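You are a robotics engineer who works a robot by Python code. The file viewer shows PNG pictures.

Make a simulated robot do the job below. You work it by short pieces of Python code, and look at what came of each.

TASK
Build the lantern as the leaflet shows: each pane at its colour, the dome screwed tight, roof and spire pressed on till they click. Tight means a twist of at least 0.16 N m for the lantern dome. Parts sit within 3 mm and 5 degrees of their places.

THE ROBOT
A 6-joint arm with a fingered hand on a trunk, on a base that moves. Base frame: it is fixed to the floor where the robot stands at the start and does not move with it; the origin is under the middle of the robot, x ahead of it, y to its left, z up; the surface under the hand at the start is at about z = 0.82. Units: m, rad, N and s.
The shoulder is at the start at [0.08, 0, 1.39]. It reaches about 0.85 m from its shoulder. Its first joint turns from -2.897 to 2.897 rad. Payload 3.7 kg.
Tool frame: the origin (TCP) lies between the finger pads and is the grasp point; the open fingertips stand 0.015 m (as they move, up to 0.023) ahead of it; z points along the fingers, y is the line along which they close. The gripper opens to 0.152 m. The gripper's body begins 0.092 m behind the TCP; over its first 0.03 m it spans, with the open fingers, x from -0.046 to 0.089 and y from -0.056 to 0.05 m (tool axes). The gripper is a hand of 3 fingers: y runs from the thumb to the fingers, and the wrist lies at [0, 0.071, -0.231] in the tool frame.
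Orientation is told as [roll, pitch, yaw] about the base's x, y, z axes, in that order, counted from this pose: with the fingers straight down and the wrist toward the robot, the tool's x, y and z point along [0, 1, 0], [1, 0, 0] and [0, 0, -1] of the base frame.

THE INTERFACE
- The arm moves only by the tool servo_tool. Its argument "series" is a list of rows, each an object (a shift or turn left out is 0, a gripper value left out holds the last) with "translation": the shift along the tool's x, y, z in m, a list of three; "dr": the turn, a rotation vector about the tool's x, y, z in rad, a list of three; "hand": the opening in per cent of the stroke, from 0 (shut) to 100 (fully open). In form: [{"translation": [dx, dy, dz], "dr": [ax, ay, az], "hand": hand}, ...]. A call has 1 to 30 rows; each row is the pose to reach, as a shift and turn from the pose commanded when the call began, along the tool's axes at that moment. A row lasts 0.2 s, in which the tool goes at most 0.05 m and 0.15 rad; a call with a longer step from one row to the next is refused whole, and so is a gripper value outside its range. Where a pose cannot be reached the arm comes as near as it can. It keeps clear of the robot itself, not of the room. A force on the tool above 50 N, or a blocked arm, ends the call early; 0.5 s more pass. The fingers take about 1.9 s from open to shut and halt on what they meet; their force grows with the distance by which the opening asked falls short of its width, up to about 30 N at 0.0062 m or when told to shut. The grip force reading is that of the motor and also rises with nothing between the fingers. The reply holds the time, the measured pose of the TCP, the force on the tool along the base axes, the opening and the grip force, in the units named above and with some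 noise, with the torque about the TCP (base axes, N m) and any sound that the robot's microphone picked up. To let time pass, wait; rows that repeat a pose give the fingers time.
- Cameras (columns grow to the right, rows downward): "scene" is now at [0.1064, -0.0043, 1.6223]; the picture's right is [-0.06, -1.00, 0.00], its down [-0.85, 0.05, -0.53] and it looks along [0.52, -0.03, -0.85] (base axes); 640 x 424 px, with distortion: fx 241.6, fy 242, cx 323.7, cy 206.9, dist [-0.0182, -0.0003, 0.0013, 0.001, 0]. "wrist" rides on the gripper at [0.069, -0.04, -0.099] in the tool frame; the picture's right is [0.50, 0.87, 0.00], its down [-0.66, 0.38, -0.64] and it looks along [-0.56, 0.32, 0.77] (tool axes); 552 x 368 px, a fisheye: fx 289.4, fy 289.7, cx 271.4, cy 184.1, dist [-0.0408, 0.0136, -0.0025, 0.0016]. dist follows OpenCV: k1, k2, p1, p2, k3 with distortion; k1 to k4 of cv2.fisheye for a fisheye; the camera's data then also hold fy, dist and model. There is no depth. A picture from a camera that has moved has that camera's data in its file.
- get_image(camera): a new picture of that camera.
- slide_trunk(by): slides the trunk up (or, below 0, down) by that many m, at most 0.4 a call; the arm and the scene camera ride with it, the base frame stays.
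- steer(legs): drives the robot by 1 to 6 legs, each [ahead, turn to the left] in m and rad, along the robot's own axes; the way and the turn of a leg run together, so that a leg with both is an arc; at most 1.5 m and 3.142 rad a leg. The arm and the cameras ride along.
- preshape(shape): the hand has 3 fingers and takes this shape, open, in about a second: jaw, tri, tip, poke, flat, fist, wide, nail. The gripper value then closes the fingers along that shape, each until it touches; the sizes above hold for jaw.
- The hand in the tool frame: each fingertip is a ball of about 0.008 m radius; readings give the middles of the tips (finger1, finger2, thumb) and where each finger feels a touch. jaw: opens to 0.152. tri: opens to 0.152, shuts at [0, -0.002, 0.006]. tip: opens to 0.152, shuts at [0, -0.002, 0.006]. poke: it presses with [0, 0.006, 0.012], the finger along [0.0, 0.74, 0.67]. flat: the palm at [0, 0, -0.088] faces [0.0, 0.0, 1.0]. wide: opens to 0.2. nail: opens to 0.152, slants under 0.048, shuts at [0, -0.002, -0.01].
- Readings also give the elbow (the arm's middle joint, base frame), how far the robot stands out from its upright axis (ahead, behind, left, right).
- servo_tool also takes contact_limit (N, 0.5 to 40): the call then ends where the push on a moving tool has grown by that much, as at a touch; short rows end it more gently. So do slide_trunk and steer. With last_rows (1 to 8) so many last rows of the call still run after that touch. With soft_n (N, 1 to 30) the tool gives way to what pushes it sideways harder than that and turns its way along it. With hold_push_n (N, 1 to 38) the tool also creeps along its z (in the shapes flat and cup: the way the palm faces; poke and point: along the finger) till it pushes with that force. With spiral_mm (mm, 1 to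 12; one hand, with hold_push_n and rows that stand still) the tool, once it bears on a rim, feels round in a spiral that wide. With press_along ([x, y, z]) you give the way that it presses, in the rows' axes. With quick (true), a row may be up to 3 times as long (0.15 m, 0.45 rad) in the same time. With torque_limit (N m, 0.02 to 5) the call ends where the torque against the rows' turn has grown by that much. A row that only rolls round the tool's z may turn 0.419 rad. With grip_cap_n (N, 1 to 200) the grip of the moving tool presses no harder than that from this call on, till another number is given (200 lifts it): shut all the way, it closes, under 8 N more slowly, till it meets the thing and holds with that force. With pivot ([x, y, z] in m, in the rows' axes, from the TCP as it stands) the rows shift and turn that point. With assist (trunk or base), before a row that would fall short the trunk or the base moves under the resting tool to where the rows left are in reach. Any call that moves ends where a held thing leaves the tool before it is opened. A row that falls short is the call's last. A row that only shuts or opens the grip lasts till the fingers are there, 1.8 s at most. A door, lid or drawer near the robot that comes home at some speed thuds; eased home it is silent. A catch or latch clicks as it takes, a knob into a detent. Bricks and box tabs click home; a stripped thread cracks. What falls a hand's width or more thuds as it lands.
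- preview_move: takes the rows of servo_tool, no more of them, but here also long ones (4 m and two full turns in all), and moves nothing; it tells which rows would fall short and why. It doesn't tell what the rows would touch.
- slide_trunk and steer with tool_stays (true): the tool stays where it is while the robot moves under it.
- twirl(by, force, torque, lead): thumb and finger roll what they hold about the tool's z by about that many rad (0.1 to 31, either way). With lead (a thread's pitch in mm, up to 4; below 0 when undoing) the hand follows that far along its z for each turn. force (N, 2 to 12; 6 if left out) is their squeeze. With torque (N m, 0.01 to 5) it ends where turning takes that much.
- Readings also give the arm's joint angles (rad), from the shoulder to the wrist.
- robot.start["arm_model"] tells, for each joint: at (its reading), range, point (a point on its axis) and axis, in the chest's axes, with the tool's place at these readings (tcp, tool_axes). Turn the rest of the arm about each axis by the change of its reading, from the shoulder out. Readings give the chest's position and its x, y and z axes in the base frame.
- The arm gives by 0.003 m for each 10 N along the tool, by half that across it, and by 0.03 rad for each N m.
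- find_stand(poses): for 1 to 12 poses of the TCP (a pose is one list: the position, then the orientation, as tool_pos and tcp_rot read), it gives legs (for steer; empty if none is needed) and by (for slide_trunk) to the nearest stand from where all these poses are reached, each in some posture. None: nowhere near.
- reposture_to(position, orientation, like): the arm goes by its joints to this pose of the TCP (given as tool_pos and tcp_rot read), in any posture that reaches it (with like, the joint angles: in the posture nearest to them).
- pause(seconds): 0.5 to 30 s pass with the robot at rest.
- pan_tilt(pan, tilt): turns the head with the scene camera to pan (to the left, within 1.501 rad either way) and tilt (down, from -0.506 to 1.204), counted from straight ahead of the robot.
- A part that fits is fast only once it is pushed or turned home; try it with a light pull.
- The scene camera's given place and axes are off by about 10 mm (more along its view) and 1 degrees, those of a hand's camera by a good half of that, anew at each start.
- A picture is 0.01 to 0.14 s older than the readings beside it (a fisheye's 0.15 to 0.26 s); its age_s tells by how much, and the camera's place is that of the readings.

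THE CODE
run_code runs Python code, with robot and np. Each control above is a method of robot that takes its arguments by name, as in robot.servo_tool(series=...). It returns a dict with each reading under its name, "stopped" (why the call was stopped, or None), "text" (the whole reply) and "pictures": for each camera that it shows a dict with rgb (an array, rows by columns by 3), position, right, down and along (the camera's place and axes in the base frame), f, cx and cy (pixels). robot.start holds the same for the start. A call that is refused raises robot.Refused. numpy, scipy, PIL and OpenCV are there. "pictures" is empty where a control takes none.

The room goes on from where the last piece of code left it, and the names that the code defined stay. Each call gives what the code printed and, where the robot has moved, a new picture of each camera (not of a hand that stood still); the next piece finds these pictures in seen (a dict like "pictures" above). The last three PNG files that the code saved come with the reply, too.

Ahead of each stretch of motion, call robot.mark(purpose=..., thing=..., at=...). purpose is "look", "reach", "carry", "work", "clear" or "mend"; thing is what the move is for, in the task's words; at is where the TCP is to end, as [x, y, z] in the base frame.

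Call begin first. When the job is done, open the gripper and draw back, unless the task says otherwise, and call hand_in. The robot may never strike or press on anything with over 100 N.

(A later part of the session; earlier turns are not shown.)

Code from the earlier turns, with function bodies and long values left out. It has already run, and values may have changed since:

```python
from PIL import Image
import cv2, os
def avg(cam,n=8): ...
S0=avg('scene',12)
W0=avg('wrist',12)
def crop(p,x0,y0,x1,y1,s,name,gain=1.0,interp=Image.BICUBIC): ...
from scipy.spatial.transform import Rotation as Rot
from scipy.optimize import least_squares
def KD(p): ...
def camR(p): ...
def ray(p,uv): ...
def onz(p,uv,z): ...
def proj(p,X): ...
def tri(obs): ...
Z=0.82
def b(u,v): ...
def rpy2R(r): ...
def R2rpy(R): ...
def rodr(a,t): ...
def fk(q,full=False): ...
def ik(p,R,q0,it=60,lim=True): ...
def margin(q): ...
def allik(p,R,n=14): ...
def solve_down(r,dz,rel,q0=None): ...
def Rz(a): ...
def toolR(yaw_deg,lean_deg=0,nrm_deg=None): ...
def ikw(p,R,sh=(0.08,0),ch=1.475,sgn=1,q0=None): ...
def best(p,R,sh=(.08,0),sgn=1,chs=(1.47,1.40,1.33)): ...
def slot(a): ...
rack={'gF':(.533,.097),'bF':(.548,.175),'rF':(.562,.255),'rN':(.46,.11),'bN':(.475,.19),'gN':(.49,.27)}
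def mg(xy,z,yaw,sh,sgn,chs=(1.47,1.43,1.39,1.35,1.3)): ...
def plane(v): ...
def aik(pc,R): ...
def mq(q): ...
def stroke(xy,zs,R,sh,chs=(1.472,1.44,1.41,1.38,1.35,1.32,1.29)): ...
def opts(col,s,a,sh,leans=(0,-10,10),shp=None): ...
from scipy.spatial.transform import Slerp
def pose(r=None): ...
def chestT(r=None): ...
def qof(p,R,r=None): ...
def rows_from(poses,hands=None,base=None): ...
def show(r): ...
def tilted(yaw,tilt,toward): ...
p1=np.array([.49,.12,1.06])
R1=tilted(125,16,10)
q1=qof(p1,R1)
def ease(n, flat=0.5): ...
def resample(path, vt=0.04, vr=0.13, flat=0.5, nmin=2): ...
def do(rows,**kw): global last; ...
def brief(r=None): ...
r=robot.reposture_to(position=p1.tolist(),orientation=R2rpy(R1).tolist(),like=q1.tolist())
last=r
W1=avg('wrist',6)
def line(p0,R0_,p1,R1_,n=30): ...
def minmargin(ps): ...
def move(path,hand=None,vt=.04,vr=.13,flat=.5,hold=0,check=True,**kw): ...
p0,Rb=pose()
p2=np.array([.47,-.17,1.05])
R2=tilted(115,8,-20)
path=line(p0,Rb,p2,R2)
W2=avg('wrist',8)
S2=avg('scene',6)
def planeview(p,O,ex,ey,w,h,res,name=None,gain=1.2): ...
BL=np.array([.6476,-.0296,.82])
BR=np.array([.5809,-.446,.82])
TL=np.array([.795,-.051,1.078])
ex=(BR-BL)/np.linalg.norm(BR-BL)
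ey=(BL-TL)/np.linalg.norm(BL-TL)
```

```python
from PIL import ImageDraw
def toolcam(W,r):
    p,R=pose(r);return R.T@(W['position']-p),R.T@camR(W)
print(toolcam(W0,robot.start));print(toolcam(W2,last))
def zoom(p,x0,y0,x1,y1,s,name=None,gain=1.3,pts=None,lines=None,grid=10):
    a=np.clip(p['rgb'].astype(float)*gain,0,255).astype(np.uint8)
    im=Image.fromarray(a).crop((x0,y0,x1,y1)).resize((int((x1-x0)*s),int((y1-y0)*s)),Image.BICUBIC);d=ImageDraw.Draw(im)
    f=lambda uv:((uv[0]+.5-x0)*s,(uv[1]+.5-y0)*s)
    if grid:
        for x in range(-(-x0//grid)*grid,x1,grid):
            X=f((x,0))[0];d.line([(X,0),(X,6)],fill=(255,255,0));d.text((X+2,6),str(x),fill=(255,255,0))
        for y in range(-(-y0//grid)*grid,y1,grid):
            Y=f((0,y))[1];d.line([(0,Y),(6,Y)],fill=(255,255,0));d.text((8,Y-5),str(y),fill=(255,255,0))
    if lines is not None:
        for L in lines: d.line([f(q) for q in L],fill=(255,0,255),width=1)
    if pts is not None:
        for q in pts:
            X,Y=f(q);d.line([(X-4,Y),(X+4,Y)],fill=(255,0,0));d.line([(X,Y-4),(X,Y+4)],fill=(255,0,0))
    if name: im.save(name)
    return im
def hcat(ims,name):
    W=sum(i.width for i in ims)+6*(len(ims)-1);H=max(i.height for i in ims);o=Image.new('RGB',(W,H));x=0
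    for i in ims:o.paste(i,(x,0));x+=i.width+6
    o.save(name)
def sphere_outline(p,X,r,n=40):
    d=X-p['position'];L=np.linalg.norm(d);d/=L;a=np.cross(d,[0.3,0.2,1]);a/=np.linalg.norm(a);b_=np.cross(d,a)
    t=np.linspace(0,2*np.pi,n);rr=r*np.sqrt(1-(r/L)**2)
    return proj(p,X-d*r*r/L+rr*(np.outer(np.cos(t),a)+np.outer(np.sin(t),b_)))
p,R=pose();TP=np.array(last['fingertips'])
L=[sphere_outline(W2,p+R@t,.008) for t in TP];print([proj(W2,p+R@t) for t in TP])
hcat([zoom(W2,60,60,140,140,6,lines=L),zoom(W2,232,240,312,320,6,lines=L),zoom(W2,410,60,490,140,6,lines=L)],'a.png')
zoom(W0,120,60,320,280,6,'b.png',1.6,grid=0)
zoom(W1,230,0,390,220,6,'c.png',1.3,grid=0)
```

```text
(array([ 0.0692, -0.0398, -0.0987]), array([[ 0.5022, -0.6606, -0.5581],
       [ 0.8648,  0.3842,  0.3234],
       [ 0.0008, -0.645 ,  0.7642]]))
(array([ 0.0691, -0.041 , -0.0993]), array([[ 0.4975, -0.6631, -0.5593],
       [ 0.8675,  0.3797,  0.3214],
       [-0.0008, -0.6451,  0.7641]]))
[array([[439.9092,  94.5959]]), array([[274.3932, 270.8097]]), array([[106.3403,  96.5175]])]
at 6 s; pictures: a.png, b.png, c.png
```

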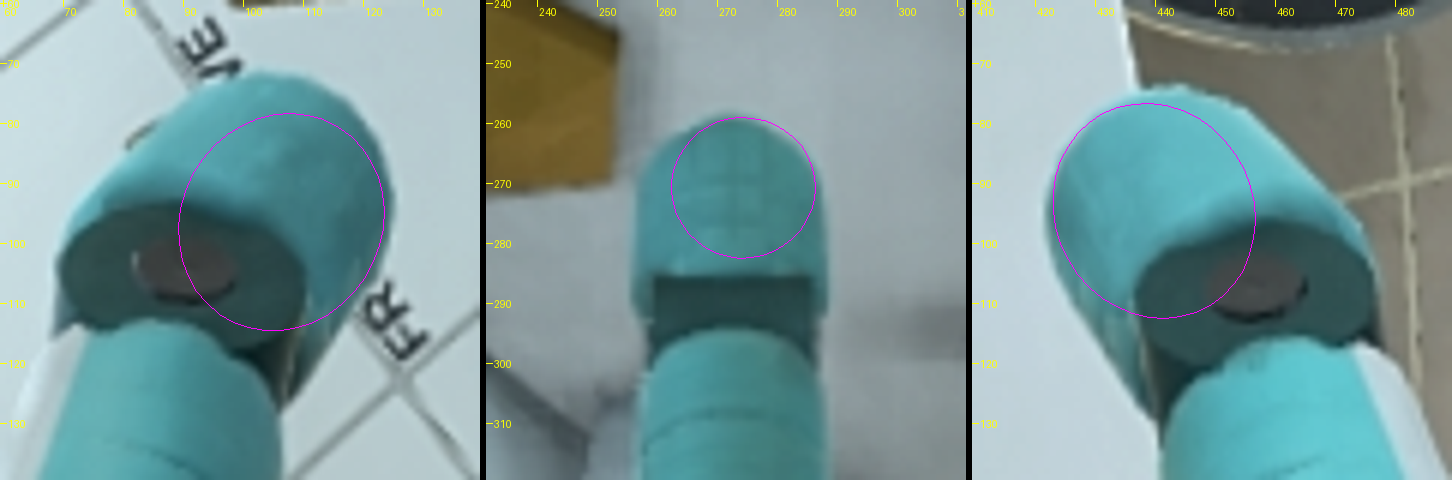

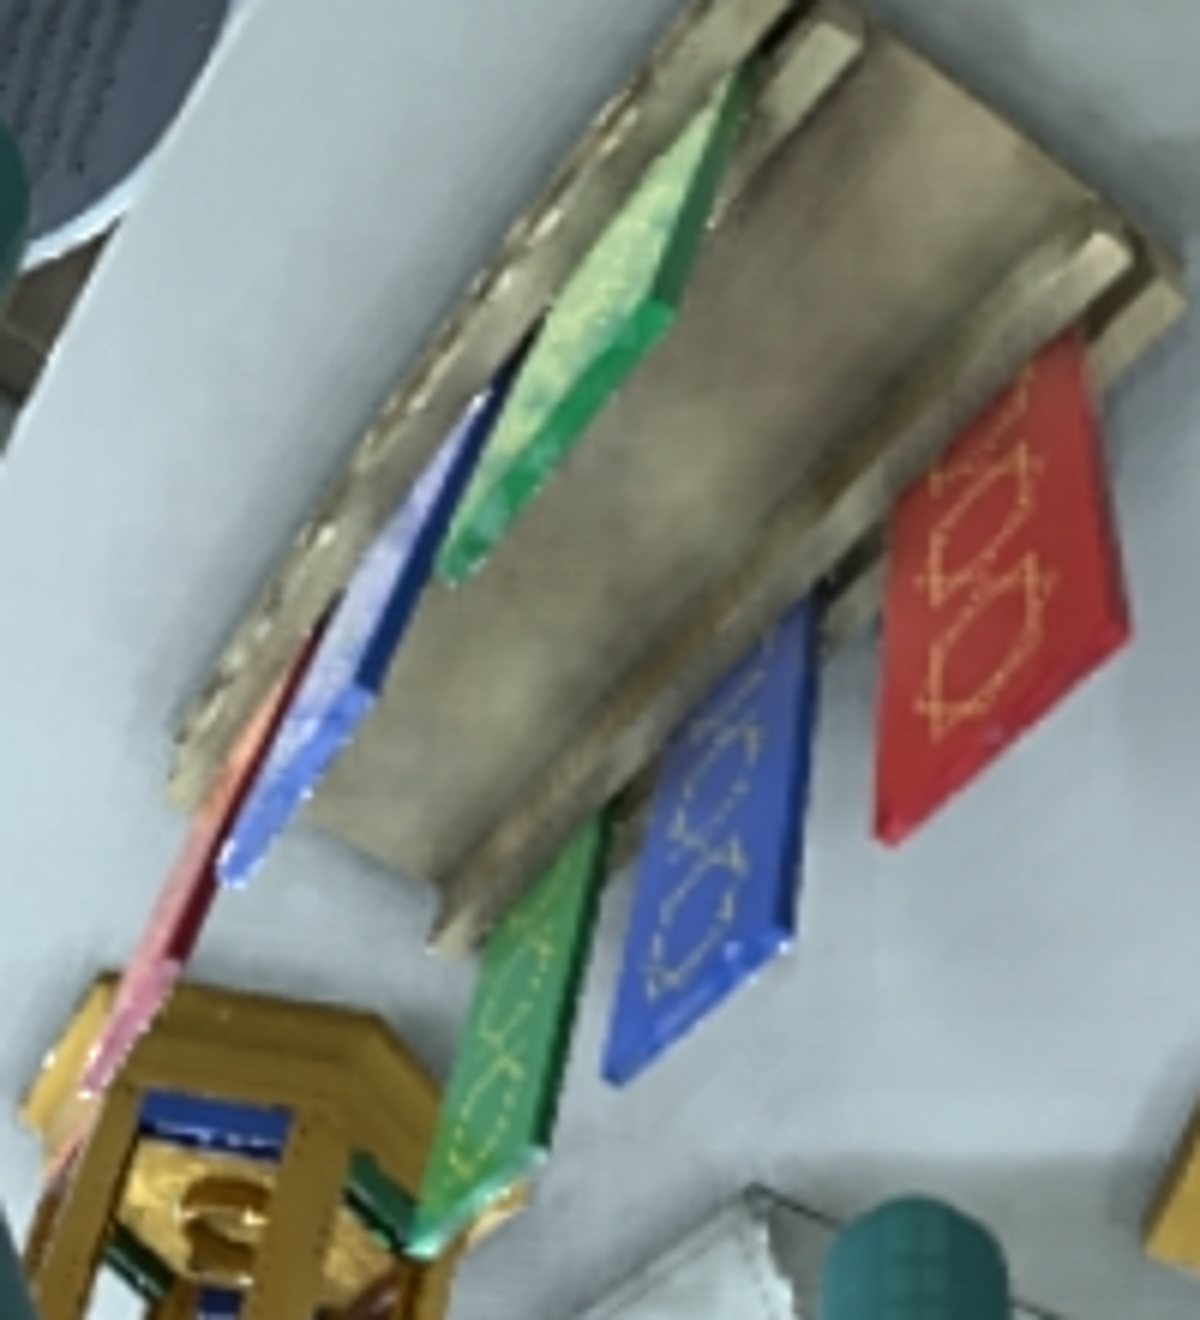

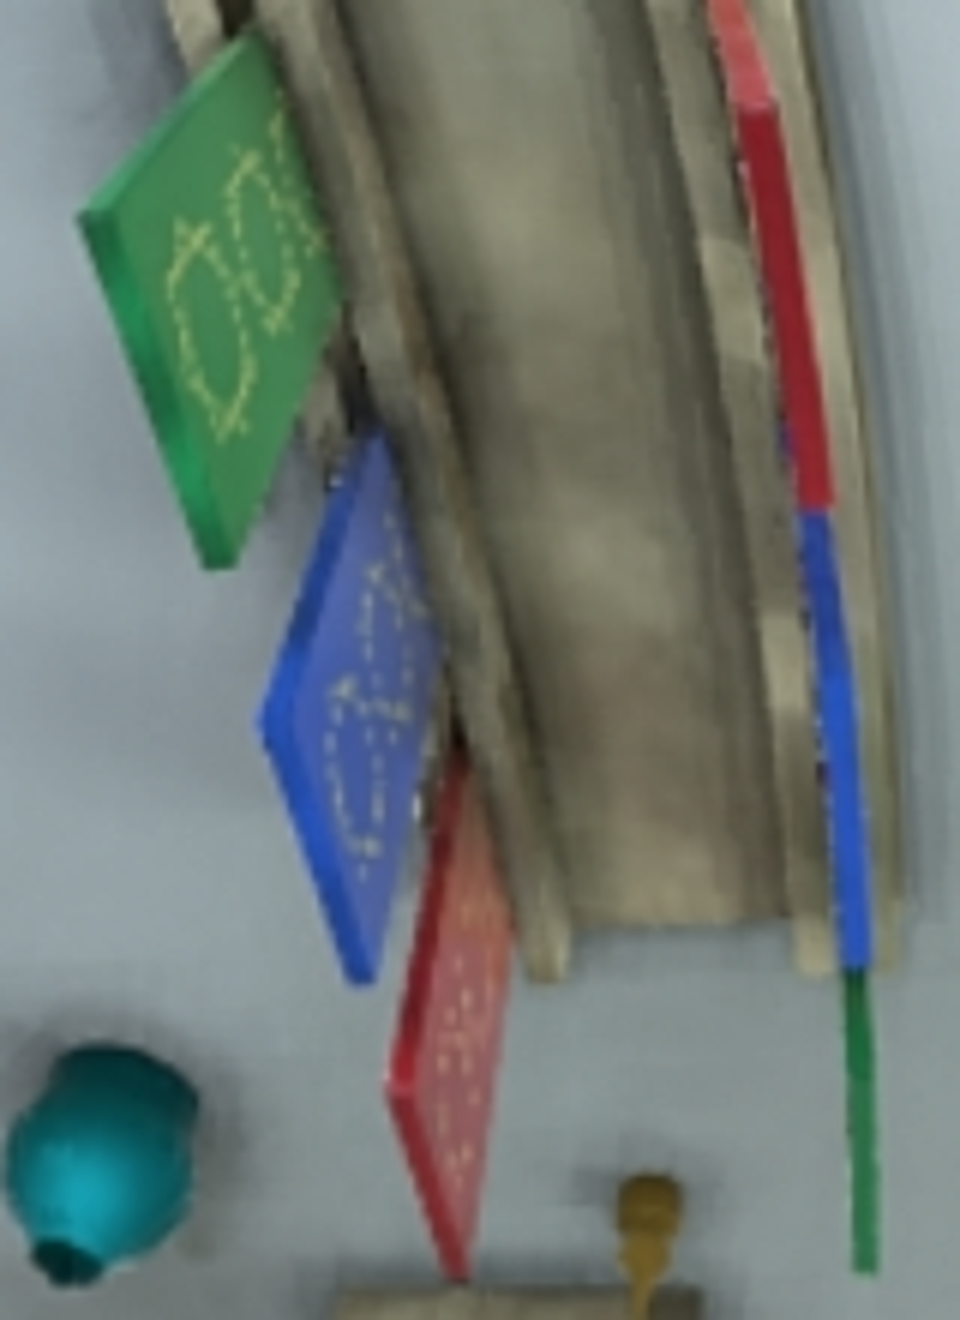

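```python
ps=[robot.get_image(camera='wrist')['pictures']['wrist'] for i in range(10)]
print('cam pos sd',np.std([p['position'] for p in ps],0),np.std([p['along'] for p in ps],0))
for z in (.95,1.0,1.05,1.1): print('rail',z,onz(S0,[(480,140),(535,335)],z).ravel())
print('rail foot',onz(S0,[(440,325)],0.1),onz(S0,[(445,200)],0.1))
def zz(x0,y0,s): return lambda X,Y:(x0+X/s-.5,y0+Y/s-.5)
w0=zz(120,60,6);w1=zz(230,0,6);s2=zz(190,140,9);w2=zz(220,40,6)
OBS={
'gNl':[('W0',w0(657,305)),('W1',w1(866,1274)),('S',s2(308,752))],
'gNr':[('W0',w0(450,578)),('S',s2(457,759))],
'bNl':[('W0',w0(363,689)),('W1',w1(855,967)),('S',s2(524,770))],
'bNr':[('W0',w0(231,880)),('S',s2(674,779))],
'rNl':[('W0',w0(172,961)),('W1',w1(817,509)),('S',s2(745,789))],
'rNr':[('W0',w0(90,1090)),('W1',w1(756,107)),('S',s2(897,799))],
'rFl':[('W0',w0(1123,630)),('W1',w1(457,1278)),('S',s2(378,565))],
'rFr':[('W0',w0(886,840)),('W1',w1(400,1088)),('S',s2(520,573))],
'bFl':[('W0',w0(783,937)),('W1',w1(362,983)),('S',s2(584,582))],
'bFr':[('W0',w0(614,1081)),('W1',w1(273,722)),('S',s2(727,590))],
'gFl':[('W0',w0(539,1150)),('W1',w1(219,568)),('S',s2(792,600))],
'gFr':[('W0',w0(413,1251)),('W1',w1(92,215)),('S',s2(935,609))],
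'dometop':[('W0',c_(1072,381) if 0 else (1072/2.5-.5,381/2.5-.5)),('W1',w1(68,1262)),('S',s2(338,358)),('W2',(814/2.5-.5,793/2.5-.5))],
'rooftop':[('W0',(878/2.5-.5,686/2.5-.5)),('S',s2(950,170)),('W2',(543/2.5-.5,675/2.5-.5))],
'cup':[('W0',w0(232,1240)),('W2',w2(561,535)),('S',b(797,588))],
}
V={'W0':W0,'W1':W1,'W2':W2,'S':S0}
for k,o in OBS.items(): print(k,*tri([(V[v],uv) for v,uv in o]))
```

```text
cam pos sd [0. 0. 0.] [0. 0. 0.]
rail 0.95 [ 0.7971 -0.669   0.95    0.1158 -0.5331  0.95  ]
rail 1.0 [ 0.7457 -0.6195  1.      0.1151 -0.4938  1.    ]
rail 1.05 [ 0.6944 -0.5701  1.05    0.1144 -0.4544  1.05  ]
rail 1.1 [ 0.643  -0.5207  1.1     0.1137 -0.4151  1.1   ]
rail foot [[ 0.215  -0.6767  0.1   ]] [[ 1.0522 -0.9795  0.1   ]]
gNl [0.4807 0.2987 0.9433] [[-1.2, 5.1], [-2.4, -3.0], [-2.1, 0.9]]
gNr [0.4759 0.2424 0.9374] [[3.0, 4.2], [-0.6, 1.4]]
bNl [0.4678 0.2202 0.9447] [[-0.3, 4.1], [-2.9, -3.9], [-1.9, 1.0]]
bNr [0.462  0.1637 0.9402] [[2.6, 3.4], [-0.5, 1.4]]
rNl [0.4545 0.1417 0.9462] [[0.4, 3.1], [-3.8, -4.9], [-1.8, 1.2]]
rNr [0.4465 0.0892 0.9457] [[0.6, 2.7], [-5.7, -5.4], [-1.9, 1.5]]
rFl [0.56   0.286  0.9431] [[-2.4, 3.2], [-3.0, -3.5], [-2.2, 0.5]]
rFr [0.5516 0.2324 0.9429] [[-1.6, 3.1], [-4.4, -4.0], [-2.2, 0.9]]
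bFl [0.5465 0.2067 0.9444] [[-1.4, 2.1], [-3.7, -4.0], [-1.9, 0.6]]
bFr [0.5386 0.1544 0.944 ] [[-0.3, 2.5], [-4.7, -5.3], [-2.1, 1.0]]
gFl [0.5334 0.1288 0.9451] [[-0.2, 1.5], [-3.9, -4.8], [-1.7, 0.6]]
gFr [0.5247 0.0761 0.945 ] [[1.1, 1.9], [-3.9, -5.1], [-1.7, 1.1]]
dometop [0.7113 0.346  0.8794] [[-1.7, 2.1], [-2.7, -1.5], [-2.1, 0.5], [0.2, -0.4]]
rooftop [0.8175 0.0794 0.8667] [[-0.3, 2.1], [-1.2, 0.1], [-0.6, -2.1]]
cup [ 0.4988 -0.0939  0.8623] [[1.1, 2.1], [-0.1, -2.4], [-0.9, 0.8]]
at 6 s; pictures: none, as the robot has not moved
```

```python
MP,MR=toolcam(robot.start['pictures']['wrist'],robot.start)
MP=np.array([.069,-.04,-.099]);_a=np.radians(30)
MR=np.array([[.5,.866025,0],[-.645*0-.7644*np.cos(_a),.7644*np.sin(_a),-.6447],[-.6447*np.cos(_a),.6447*np.sin(_a),.7644]]).T
print(MR)
def toolof(W):
    R=camR(W)@MR.T;return W['position']-R@MP,R
for W in (W0,W1,W2): p,R=toolof(W);print(p,np.degrees(R2rpy(R)))
def corr(p,x):
    q=dict(p);R=camR(p);q['position']=p['position']+R@x[3:];R2_=R@Rot.from_rotvec(x[:3]).as_matrix()
    q['right'],q['down'],q['along']=R2_.T;return q
TC=dict(W0);TC['position']=MP;TC['right'],TC['down'],TC['along']=MR.T   # wrist camera in tool frame
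# fingertip silhouettes
def sil(img,c,angs,r0,r1):
    a=img.astype(float);f=(a[...,1]+a[...,2])/2-a[...,0];f=f/(a.sum(2)/3+20);out=[]
    from scipy.ndimage import map_coordinates
    for t in np.radians(angs):
        rr=np.arange(r0,r1,.1);xs=c[0]+rr*np.cos(t);ys=c[1]+rr*np.sin(t)
        v=map_coordinates(a[...,0],[ys,xs],order=1);g=np.abs(np.gradient(cv2.GaussianBlur(v[None],(0,0),4)[0]));k=g.argmax();out.append((xs[k],ys[k]))
    return np.array(out)
SIL=[sil(W2['rgb'],(441,93),np.arange(165,270,15),13,24),sil(W0['rgb'],(272,274),np.arange(200,345,15),10,20),sil(W0['rgb'],(104,92),np.arange(-90,25,15),14,25)]
SIL[0]=sil(W0['rgb'],(441,93),np.arange(215,285,10),13,24)
SIL[0]=np.r_[SIL[0],sil(W1['rgb'],(441,93),np.arange(165,215,10),13,24)]
SIL[2]=sil(W2['rgb'],(104,92),np.arange(-90,25,10),14,25);SIL[1]=sil(W2['rgb'],(272,274),np.arange(200,345,15),10,20)
hcat([zoom(W2,60,60,140,140,6,pts=SIL[2]),zoom(W2,232,240,312,320,6,pts=SIL[1]),zoom(W0,410,60,490,140,6,pts=SIL[0])],'a.png')
hcat([zoom(W2,45,85,115,205,7,gain=2),zoom(W2,435,85,505,205,7,gain=2)],'b.png')
```

```text
[[ 0.5    -0.662  -0.5583]
 [ 0.866   0.3822  0.3223]
 [ 0.     -0.6447  0.7644]]
[0.5004 0.3329 1.0443] [-0.0964  0.1424  0.0864]
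[0.4907 0.1202 1.0595] [-14.6818   6.7636 124.3318]
[ 0.4678 -0.1729  1.0515] [ -5.5746   5.9474 114.2018]
at 6 s; pictures: a.png, b.png
```

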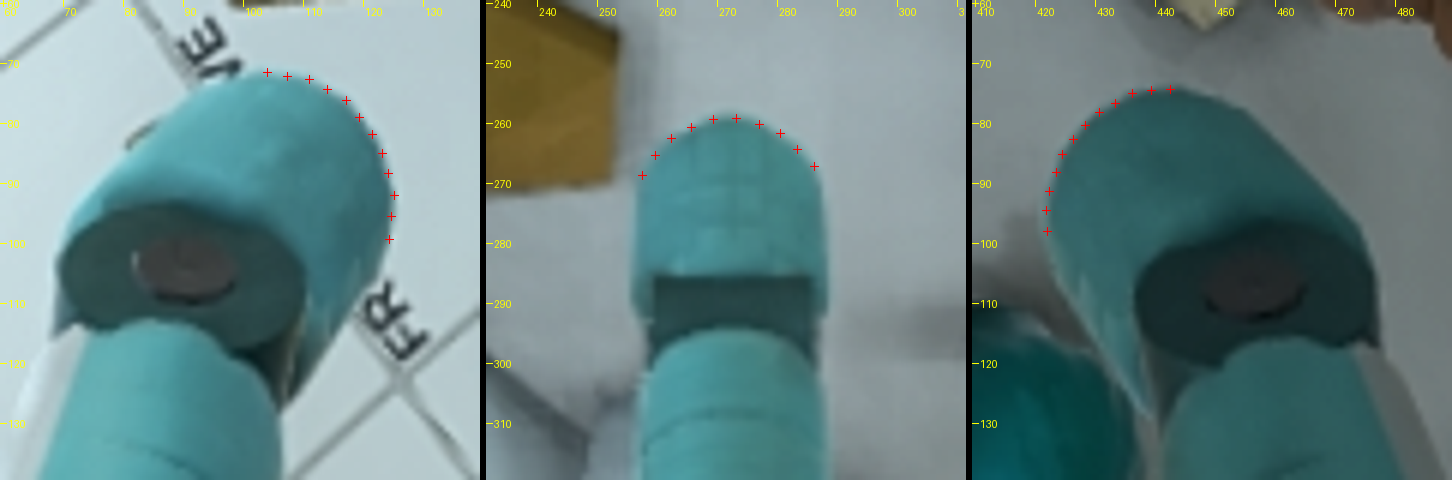

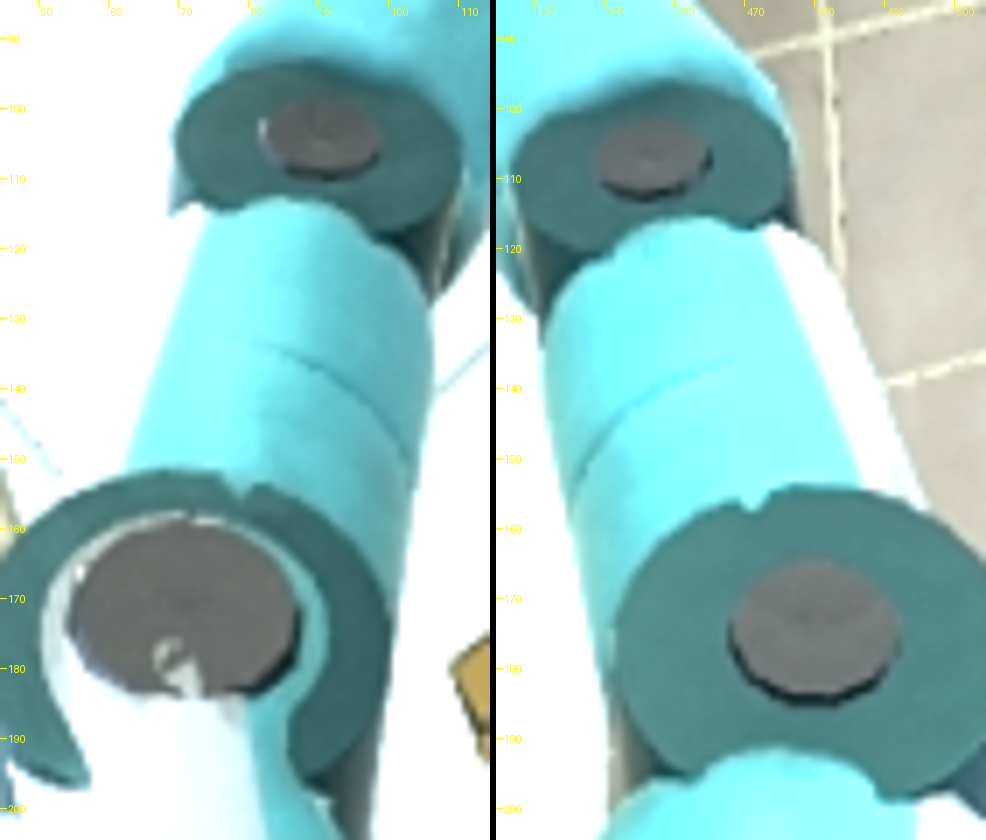

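```python
def bundle(V,OBS,extra=None,verbose=True):
    names=list(OBS);vw=[v for v in V]
    X0=np.array([tri([(V[v],uv) for v,uv in OBS[k]])[0] for k in names])
    def unpack(x):
        xw,xs=x[:6],x[6:12];nv=x[12:12+6*len(vw)].reshape(-1,6);ft=x[12+6*len(vw):15+6*len(vw)];X=x[15+6*len(vw):].reshape(-1,3)
        C={v:corr(V[v],(xw if v[0]=='W' else xs)+nv[i]) for i,v in enumerate(vw)}
        return xw,xs,nv,ft,dict(zip(names,X)),C
    def f(x):
        xw,xs,nv,ft,X,C=unpack(x)
        r=[xw[:3]/.008,xw[3:]/.005,xs[:3]/.015,xs[3:]/.012,(nv[:,:3]/.0015).ravel(),(nv[:,3:]/.0005).ravel(),(ft-[0,0,.002])/.0015]
        for k in names:
            for v,uv in OBS[k]: r.append((proj(C[v],X[k])[0]-uv)/(.5 if v[0]=='W' else .4))
        tc=corr(TC,xw)
        for i in range(3):
            t=TP[i].copy();t[:2]*=1+ft[0]/.084;t[2]+=ft[1];d=t-tc['position'];L=np.linalg.norm(d)
            a=np.arccos(ray(tc,SIL[i])@d/L);r.append((np.sin(a)*L-(.008+ft[2]))/.001)
        if extra: r+=extra(X)
        return np.concatenate(r)
    s=least_squares(f,np.r_[np.zeros(15+6*len(vw)),X0.ravel()],loss='soft_l1',x_scale=.01)
    xw,xs,nv,ft,X,C=unpack(s.x);sd=np.sqrt(np.diag(np.linalg.inv(s.jac.T@s.jac)))
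    if verbose:
        print('wrist',xw,'sd',sd[:6]);print('scene',xs,'sd',sd[6:12]);print('ft',ft,'cost',s.cost)
        for k in names: print(k,X[k],[(v,np.round(proj(C[v],X[k])[0]-uv,1).tolist()) for v,uv in OBS[k]])
    return xw,xs,X,C
def ex1(X):
    z=np.array([X[k][2] for k in X if k[:2] in rack]);w=np.array([np.linalg.norm(X[k+'l']-X[k+'r']) for k in rack])
    return [(z-z.mean())/.0003,(w-w.mean())/.0003]
XW,XS,X,C=bundle(V,OBS,ex1)
Sc=C['S']
for z in (.82,):
    print('candle base',onz(Sc,(380+505/8-.5,190+395/8-.5),z))
for h in (.06,.07,.08): print(h,onz(Sc,(380+566/8-.5,190+325/8-.5),Z+h))
zoom(S2,430,218,465,252,24,'a.png',1.5,grid=5)
```

```text
wrist [-0.0057  0.0099 -0.0049 -0.0021 -0.0033  0.0032] sd [0.0032 0.0025 0.0025 0.0005 0.0014 0.0022]
scene [-0.0009 -0.0059 -0.0048 -0.0045  0.0027 -0.0079] sd [0.006  0.0064 0.0043 0.0055 0.0051 0.0049]
ft [0.0003 0.0001 0.0029] cost 17.618595480799332
gNl [0.4793 0.3039 0.9423] [('W0', [-0.1, -0.0]), ('W1', [0.0, 0.4]), ('S', [0.3, -0.3])]
gNr [0.4721 0.2513 0.9424] [('W0', [0.0, 0.1]), ('S', [-0.2, 0.2])]
bNl [0.4675 0.2256 0.9423] [('W0', [0.0, 0.0]), ('W1', [0.1, 0.2]), ('S', [0.3, -0.1])]
bNr [0.4599 0.173  0.9424] [('W0', [-0.0, 0.2]), ('S', [-0.1, 0.2])]
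rNl [0.4551 0.1465 0.9425] [('W0', [0.2, -0.2]), ('W1', [0.0, -0.2]), ('S', [0.2, 0.0])]
rNr [0.447  0.0939 0.9424] [('W0', [-0.3, 0.1]), ('W1', [-0.2, 0.2]), ('S', [-0.1, 0.4])]
rFl [0.5584 0.2916 0.9424] [('W0', [-0.2, -0.0]), ('W1', [-0.1, -0.2]), ('S', [0.0, -0.3])]
rFr [0.5502 0.2391 0.9422] [('W0', [-0.2, 0.1]), ('W1', [-0.3, 0.8]), ('S', [-0.5, 0.1])]
bFl [0.5462 0.2128 0.9425] [('W0', [0.1, -0.9]), ('W1', [-0.1, 0.1]), ('S', [0.0, -0.3])]
bFr [0.5383 0.1604 0.9424] [('W0', [-0.1, 0.3]), ('W1', [-0.1, -0.3]), ('S', [-0.4, 0.1])]
gFl [0.5341 0.1341 0.9426] [('W0', [0.3, -0.5]), ('W1', [0.1, -0.4]), ('S', [0.1, -0.3])]
gFr [0.5261 0.0815 0.9424] [('W0', [1.4, 0.2]), ('W1', [0.3, -0.2]), ('S', [-0.1, 0.0])]
dometop [0.7081 0.3517 0.879 ] [('W0', [-0.1, -0.3]), ('W1', [-0.5, 0.1]), ('S', [0.1, 0.2]), ('W2', [0.0, 0.2])]
rooftop [0.8164 0.0877 0.8655] [('W0', [0.1, 0.3]), ('S', [-0.2, 0.0]), ('W2', [0.1, -0.4])]
cup [ 0.5005 -0.0897  0.858 ] [('W0', [0.1, -0.1]), ('W2', [0.1, 0.0]), ('S', [0.2, -0.1])]
candle base [ 0.4383 -0.448   0.82  ]
0.06 [ 0.4439 -0.4511  0.88  ]
0.07 [ 0.4393 -0.445   0.89  ]
0.08 [ 0.4347 -0.439   0.9   ]
at 6 s; pictures: a.png
```

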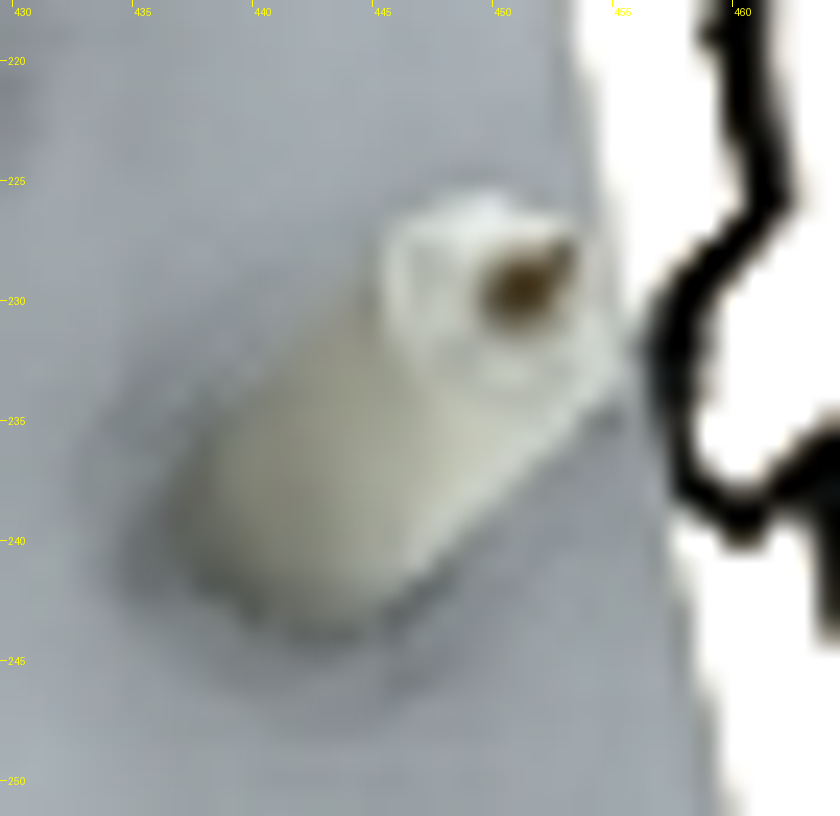

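```python
def snap(name,cam='wrist'):
    V[name]=robot.get_image(camera=cam)['pictures'][cam];return V[name]
def blend(A,B,w):
    return A[0]+(B[0]-A[0])*w, Rot.from_rotvec(w*Rot.from_matrix(B[1]@A[1].T).as_rotvec()).as_matrix()@A[1]
CMD=blend(pose(),toolof(W2),.5)
def go(path,w=.5,**kw):
    global CMD
    r=move(path,**kw)
    if r['stopped']: CMD=pose(r)
    else:
        e=pose(r);print('   err mm',((e[0]-path[-1][0])*1e3).round(1),'deg',np.degrees(Rot.from_matrix(e[1]@path[-1][1].T).as_rotvec()).round(2))
        CMD=blend(path[-1],e,w)
    return r
def spline(pts,Rs,n=80,rpar=None):
    # smooth path: rounded polyline through the points
    pts=np.array(pts,float);d=np.r_[0,np.cumsum(np.linalg.norm(np.diff(pts,axis=0),axis=1)+1e-6)];u=d/d[-1]
    s=np.linspace(0,1,n);sl=Slerp(u,Rot.from_matrix(Rs))
    return [(np.array([np.interp(x,u,pts[:,k]) for k in range(3)]),sl(x).as_matrix()) for x in s]
def rounded(wps,rad=.03,n=12):
    # wps: list of (p,R); corners are rounded by quadratic blends
    out=[wps[0]]
    for i in range(1,len(wps)-1):
        a,b_,c_=wps[i-1],wps[i],wps[i+1]
        ra=rad[i-1] if np.ndim(rad) else rad
        la=np.linalg.norm(b_[0]-a[0]);lc=np.linalg.norm(c_[0]-b_[0])
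        A=blend(b_,a,min(.5,ra/max(la,1e-6)));Cc=blend(b_,c_,min(.5,ra/max(lc,1e-6)))
        out+=line(*out[-1],*A,n)[1:]
        for s in np.linspace(0,1,n)[1:]: out.append(blend(blend(A,b_,s),blend(b_,Cc,s),s))
    out+=line(*out[-1],*wps[-1],n)[1:]
    return out
cand=np.array([.438,-.446])
Rc_=toolR(110)
print(qof(np.r_[cand,.875],Rc_),qof(np.r_[cand,.96],Rc_))
path=rounded([CMD,(np.r_[cand+[0,.02],1.01],Rc_),(np.r_[cand,.955],Rc_)],.05);print(minmargin(path))
go(path,hand=lambda s:100-50*np.minimum(1,s*1.3))
W3=snap('W3');zoom(W3,0,0,552,368,2.5,'a.png',grid=50)
```

```text
[ 0.8501  0.6915  0.      0.852  -0.3018 -0.9026 -2.6611] [ 0.8501  0.6919  0.      1.1746 -0.2517 -1.2136 -2.7619]
{'q4': (np.float64(1.16), np.float64(2.13)), 'q6': np.float64(-1.81), 'q7': (np.float64(-2.78), np.float64(-2.57))}
t 8.8 stop None pos [ 0.4397 -0.4436  0.9547] rpy [  0.29  -0.23 110.18] F [0.1, 0.1, 0.8] T [0.02, 0.03, 0.0] w 0.0755 g 0.1 
  q [0.845, 0.689, 0.0, 1.155, -0.258, -1.197, -2.756] chest [0.0007, -0.0001, 1.3882] {"joints allow a turn about the tool's z of": [1.047, -0.175]}
   err mm [ 1.7  2.4 -0.3] deg [0.12 0.35 0.18]
at 9 s; pictures: scene, wrist, a.png
```

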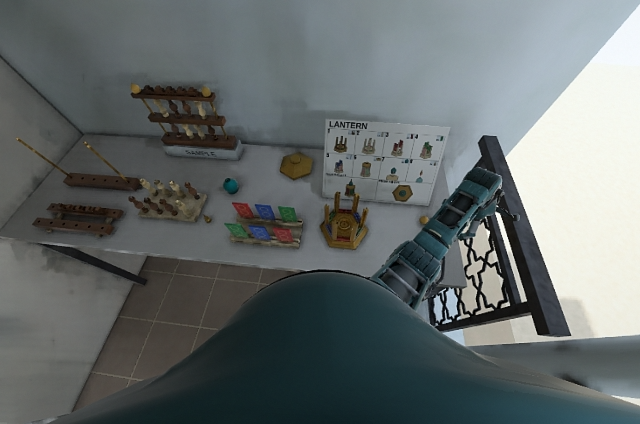

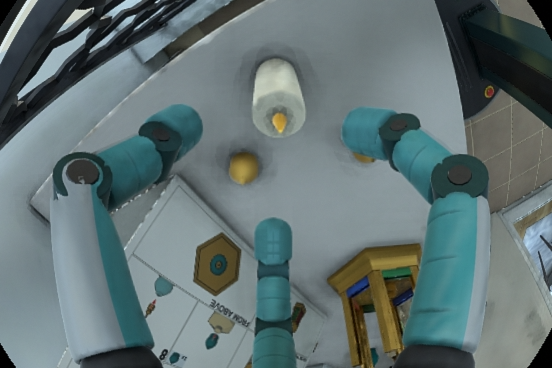

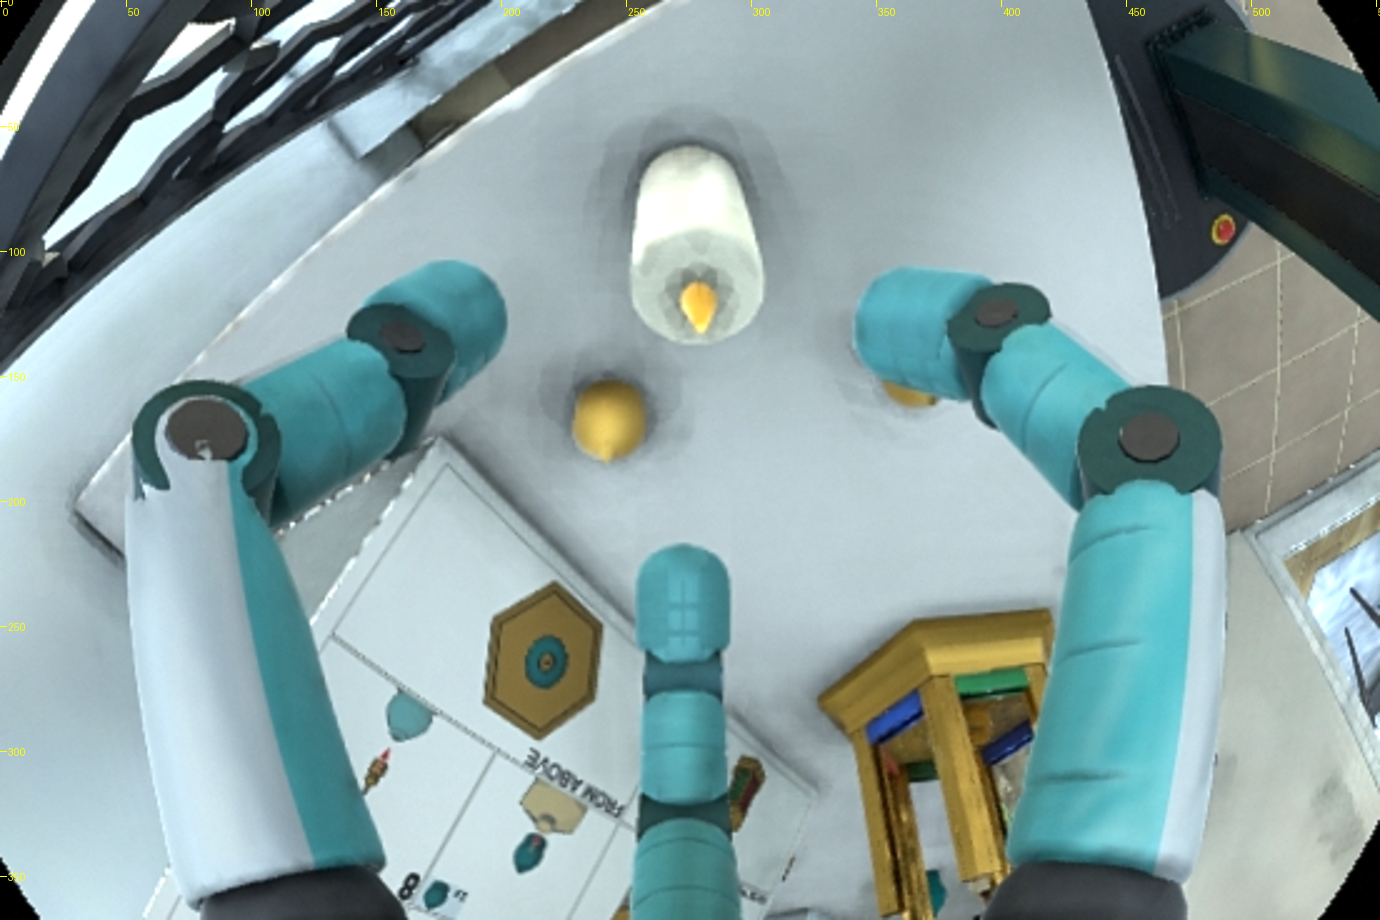

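```python
print(last['fingertips']);TP3=np.array(last['fingertips'])
hcat([zoom(W3,240,45,320,145,8,gain=1.1),zoom(W3,170,165,255,300,7,gain=1.3)],'a.png')
hcat([zoom(W2,75,0,150,70,8,gain=1.3),zoom(W3,320,235,430,368,7,gain=1.8)],'b.png')
S3=snap('S3','scene');print(S3['position']-S0['position'],S3['along']-S0['along'])
hcat([zoom(S3,315,185,375,255,12,gain=1.8,grid=5),zoom(S3,385,178,435,212,12,gain=1.5,grid=5)],'c.png')
```

```text
[[0.0398, 0.0238, 0.0063], [-0.0402, 0.0236, 0.007], [-0.0001, -0.0458, 0.0067]]
[ 0.0001 -0.0006 -0.0002] [-0.      0.0003 -0.0001]
at 9 s; pictures: a.png, b.png, c.png
```

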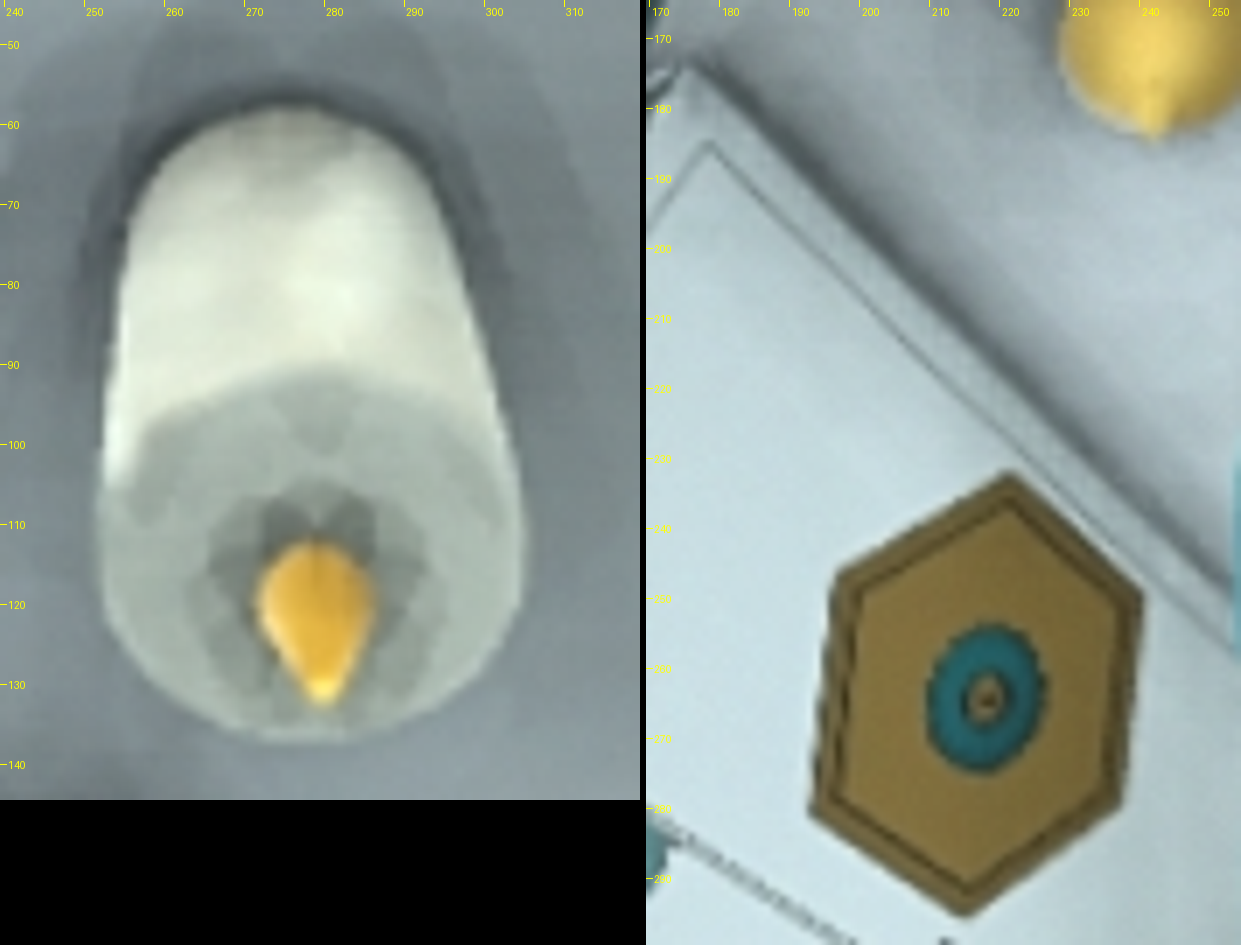

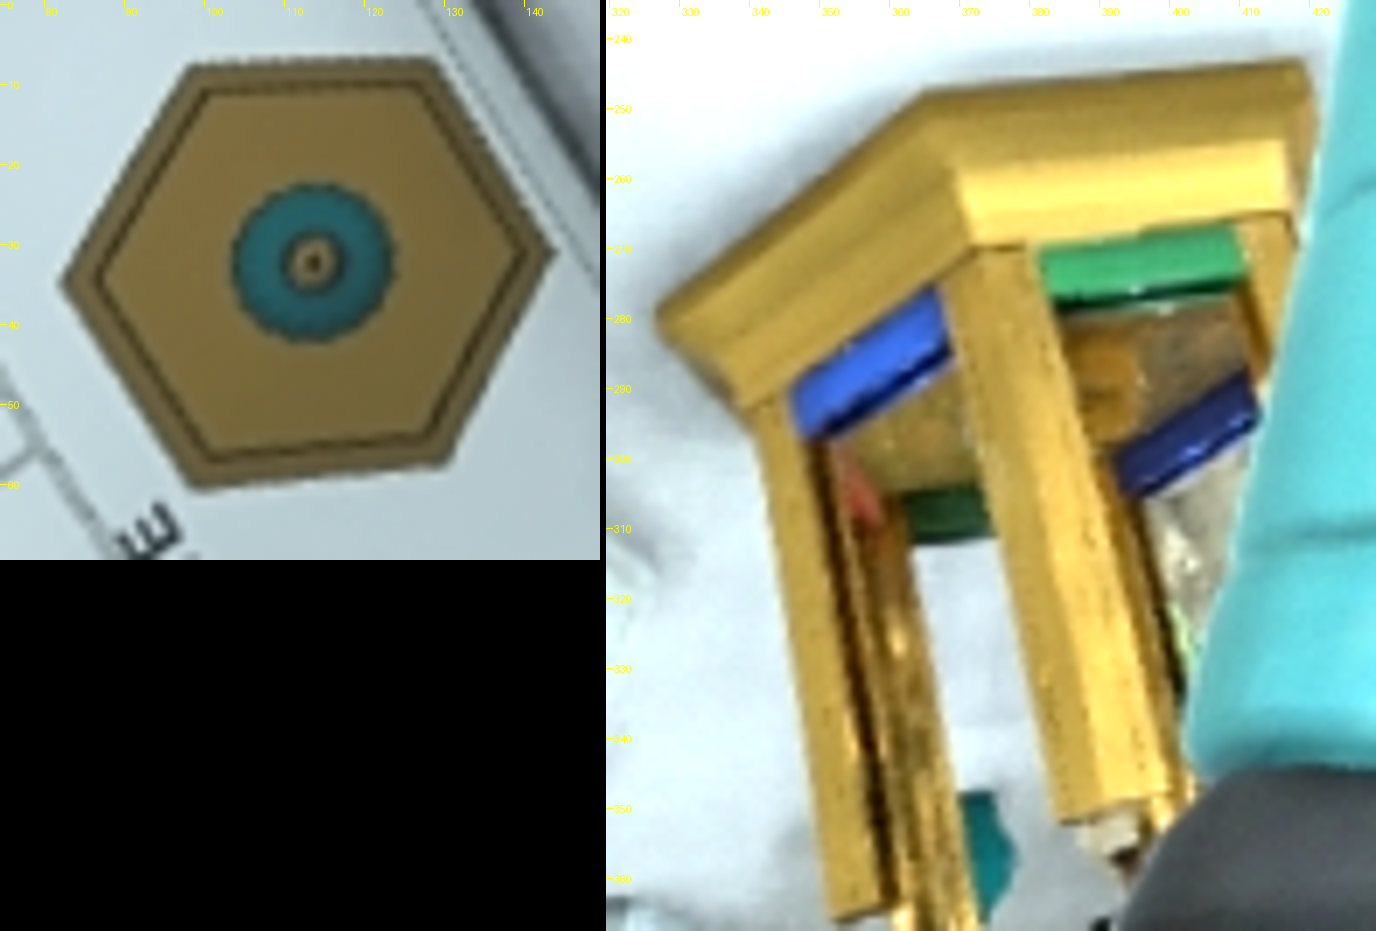

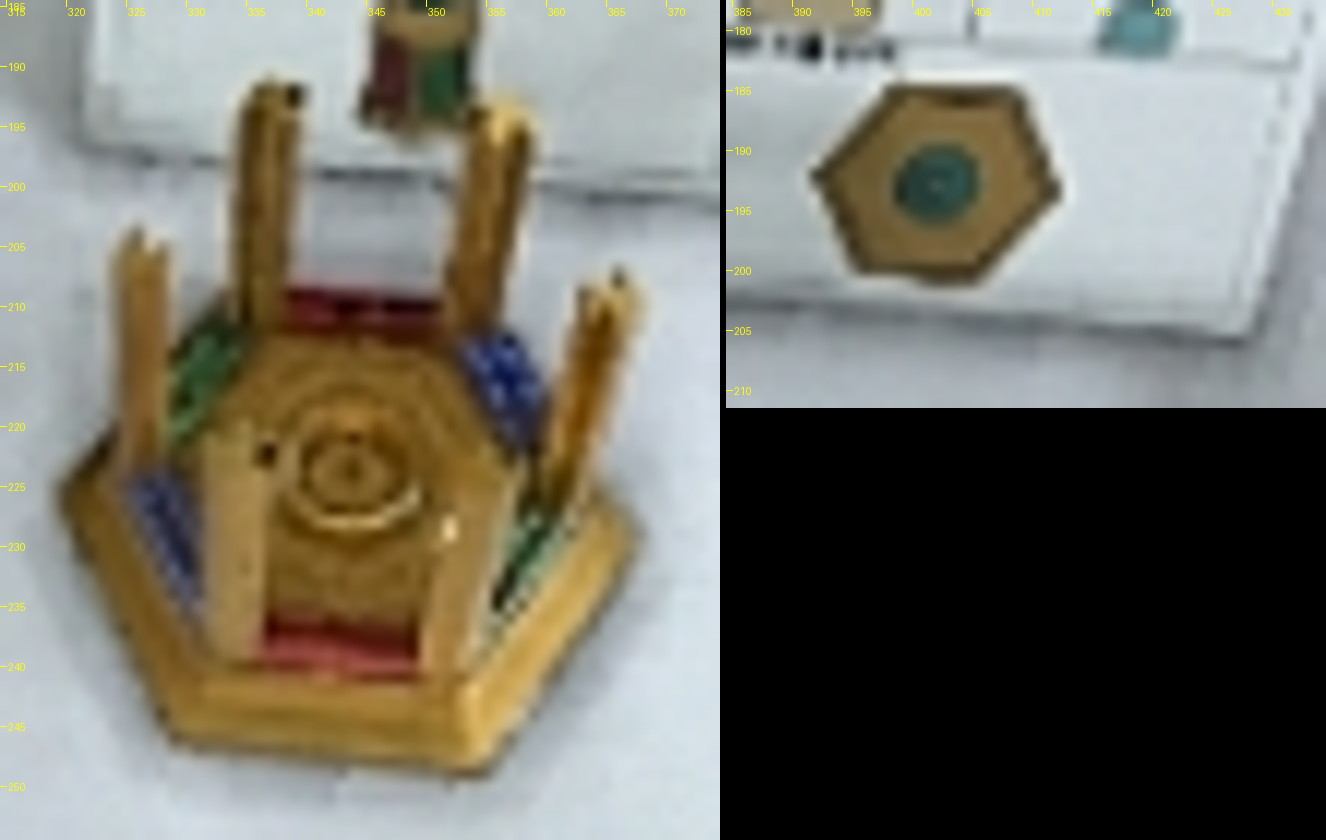

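```python
def zo(x0,y0,s,off=0): return lambda X,Y:(x0+(X-off)/s-.5,y0+Y/s-.5)
a3=zo(170,165,7,646);a2=zo(75,0,8);as_=zo(385,178,12,726);f3=zo(320,235,7,606);fs=zo(315,185,12)
for k,u3,u2,us in (('hc',(987,701),(314,263),(938,185)),('hbr',(1010,470),(435,57),(978,286)),('hbl',(1145,597),(557,252),(860,272)),('hl',(1122,805),(448,466),(810,178)),('htl',(963,918),(196,492),(890,86)),('htr',(808,812),(60,285),(1020,88)),('hr',(836,573),(192,64),(1063,190))):
    OBS[k]=[('W3',a3(*u3)),('W2',a2(*u2)),('S',as_(*us))]
OBS['B261']=[('W2',w2(385,68)),('W3',f3(925,90)),('S',fs(640,535))]
OBS['B201']=[('W2',w2(852,142)),('W3',f3(1300,58)),('S',fs(487,772))]
OBS['B321']=[('W2',w2(137,400)),('W3',f3(657,315))]
OBS['B141']=[('W2',w2(972,525)),('S',fs(170,742)),('W0',w0(105,975))]
OBS['ctop']=[('W3',(278.2,114.2)),('S',(450,230.2))]
V.pop('S3',None)
XW,XS,X,C=bundle(V,OBS,ex1)
def circle(p,c,r,n=48,R=np.eye(3)):
    t=np.linspace(0,2*np.pi,n);return proj(p,np.array(c)+r*np.c_[np.cos(t),np.sin(t),0*t]@R.T)
ct=X['ctop']
for r_ in (.015,.016): print(r_,circle(C['W3'],ct,r_).min(0),circle(C['W3'],ct,r_).max(0))
zoom(W3,240,45,320,145,8,'a.png',gain=1.1,lines=[circle(C['W3'],ct,.016),circle(C['W3'],[ct[0],ct[1],.823],.016)])
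```

```text
wrist [-0.0044  0.0083 -0.0027 -0.002  -0.0027  0.0011] sd [0.0028 0.0024 0.0023 0.0005 0.0013 0.0022]
scene [ 0.0037 -0.0086  0.001  -0.0023  0.008  -0.0075] sd [0.006  0.0051 0.0026 0.0049 0.005  0.0039]
ft [ 0.0013 -0.0002  0.0028] cost 34.45920951656228
gNl [0.4788 0.3044 0.9427] [('W0', [-0.1, 0.0]), ('W1', [0.0, 0.3]), ('S', [0.2, -0.1])]
gNr [0.4714 0.2515 0.9428] [('W0', [0.0, 0.2]), ('S', [-0.2, 0.3])]
bNl [0.4667 0.2257 0.9428] [('W0', [0.1, -0.0]), ('W1', [0.1, 0.2]), ('S', [0.2, -0.1])]
bNr [0.4589 0.1729 0.9428] [('W0', [0.0, 0.2]), ('S', [-0.1, 0.2])]
rNl [0.454  0.1464 0.9429] [('W0', [0.2, -0.2]), ('W1', [0.1, -0.2]), ('S', [0.3, 0.0])]
rNr [0.4458 0.0935 0.9428] [('W0', [-0.3, 0.1]), ('W1', [-0.2, 0.3]), ('S', [0.0, 0.4])]
rFl [0.5584 0.2918 0.9428] [('W0', [-0.2, -0.0]), ('W1', [-0.1, -0.2]), ('S', [-0.1, -0.3])]
rFr [0.5499 0.239  0.9427] [('W0', [-0.2, 0.1]), ('W1', [-0.3, 0.8]), ('S', [-0.6, 0.1])]
bFl [0.5458 0.2127 0.9429] [('W0', [0.1, -0.9]), ('W1', [-0.0, 0.1]), ('S', [0.0, -0.3])]
bFr [0.5377 0.16   0.9428] [('W0', [-0.1, 0.4]), ('W1', [-0.1, -0.3]), ('S', [-0.4, 0.1])]
gFl [0.5334 0.1336 0.943 ] [('W0', [0.3, -0.5]), ('W1', [0.1, -0.3]), ('S', [0.2, -0.4])]
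gFr [0.5252 0.0808 0.9429] [('W0', [1.4, 0.2]), ('W1', [0.4, -0.1]), ('S', [0.1, -0.1])]
dometop [0.7094 0.352  0.8786] [('W0', [-0.1, -0.3]), ('W1', [-0.7, 0.1]), ('S', [0.1, 0.3]), ('W2', [0.0, 0.4])]
rooftop [0.8171 0.0865 0.8651] [('W0', [0.2, 0.3]), ('S', [-0.0, 0.0]), ('W2', [0.2, -0.3])]
cup [ 0.4995 -0.0906  0.8578] [('W0', [0.4, -0.0]), ('W2', [0.3, -0.0]), ('S', [0.6, -0.2])]
hc [ 0.6156 -0.3264  0.8625] [('W3', [0.0, -0.0]), ('W2', [-0.0, -0.1]), ('S', [-0.1, -0.1])]
hbr [ 0.5959 -0.3435  0.8324] [('W3', [0.1, -0.1]), ('W2', [-0.1, 0.0]), ('S', [0.0, -0.2])]
hbl [ 0.6016 -0.3044  0.8336] [('W3', [0.2, -0.1]), ('W2', [-0.3, -0.0]), ('S', [-0.3, 0.1])]
hl [ 0.6219 -0.2873  0.862 ] [('W3', [0.2, -0.2]), ('W2', [-0.1, 0.1]), ('S', [0.2, -0.3])]
htl [ 0.6362 -0.3096  0.891 ] [('W3', [0.2, -0.2]), ('W2', [0.0, 0.1]), ('S', [0.3, -0.5])]
htr [ 0.6303 -0.3488  0.891 ] [('W3', [-0.1, 0.1]), ('W2', [0.1, 0.0]), ('S', [0.1, 0.1])]
hr [ 0.6093 -0.3654  0.862 ] [('W3', [-0.2, 0.1]), ('W2', [0.1, -0.1]), ('S', [-0.1, 0.4])]
B261 [ 0.4858 -0.1786  0.8187] [('W2', [0.1, -0.3]), ('W3', [-0.4, 0.5]), ('S', [-0.4, 1.2])]
B201 [ 0.416  -0.121   0.8177] [('W2', [-0.3, -0.2]), ('W3', [0.2, 0.2]), ('S', [-0.9, 0.1])]
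B321 [ 0.5706 -0.146   0.8205] [('W2', [0.6, -0.2]), ('W3', [-0.9, 0.4])]
B141 [ 0.4311 -0.0319  0.821 ] [('W2', [-0.2, 0.1]), ('S', [0.2, -0.3]), ('W0', [-0.9, -0.4])]
ctop [ 0.4349 -0.4415  0.8898] [('W3', [-0.0, 0.0]), ('S', [0.0, 0.1])]
0.015 [253.9858  92.0908] [302.2847 134.8259]
0.016 [252.3778  90.5661] [303.8831 136.1449]
at 9 s; pictures: a.png
```

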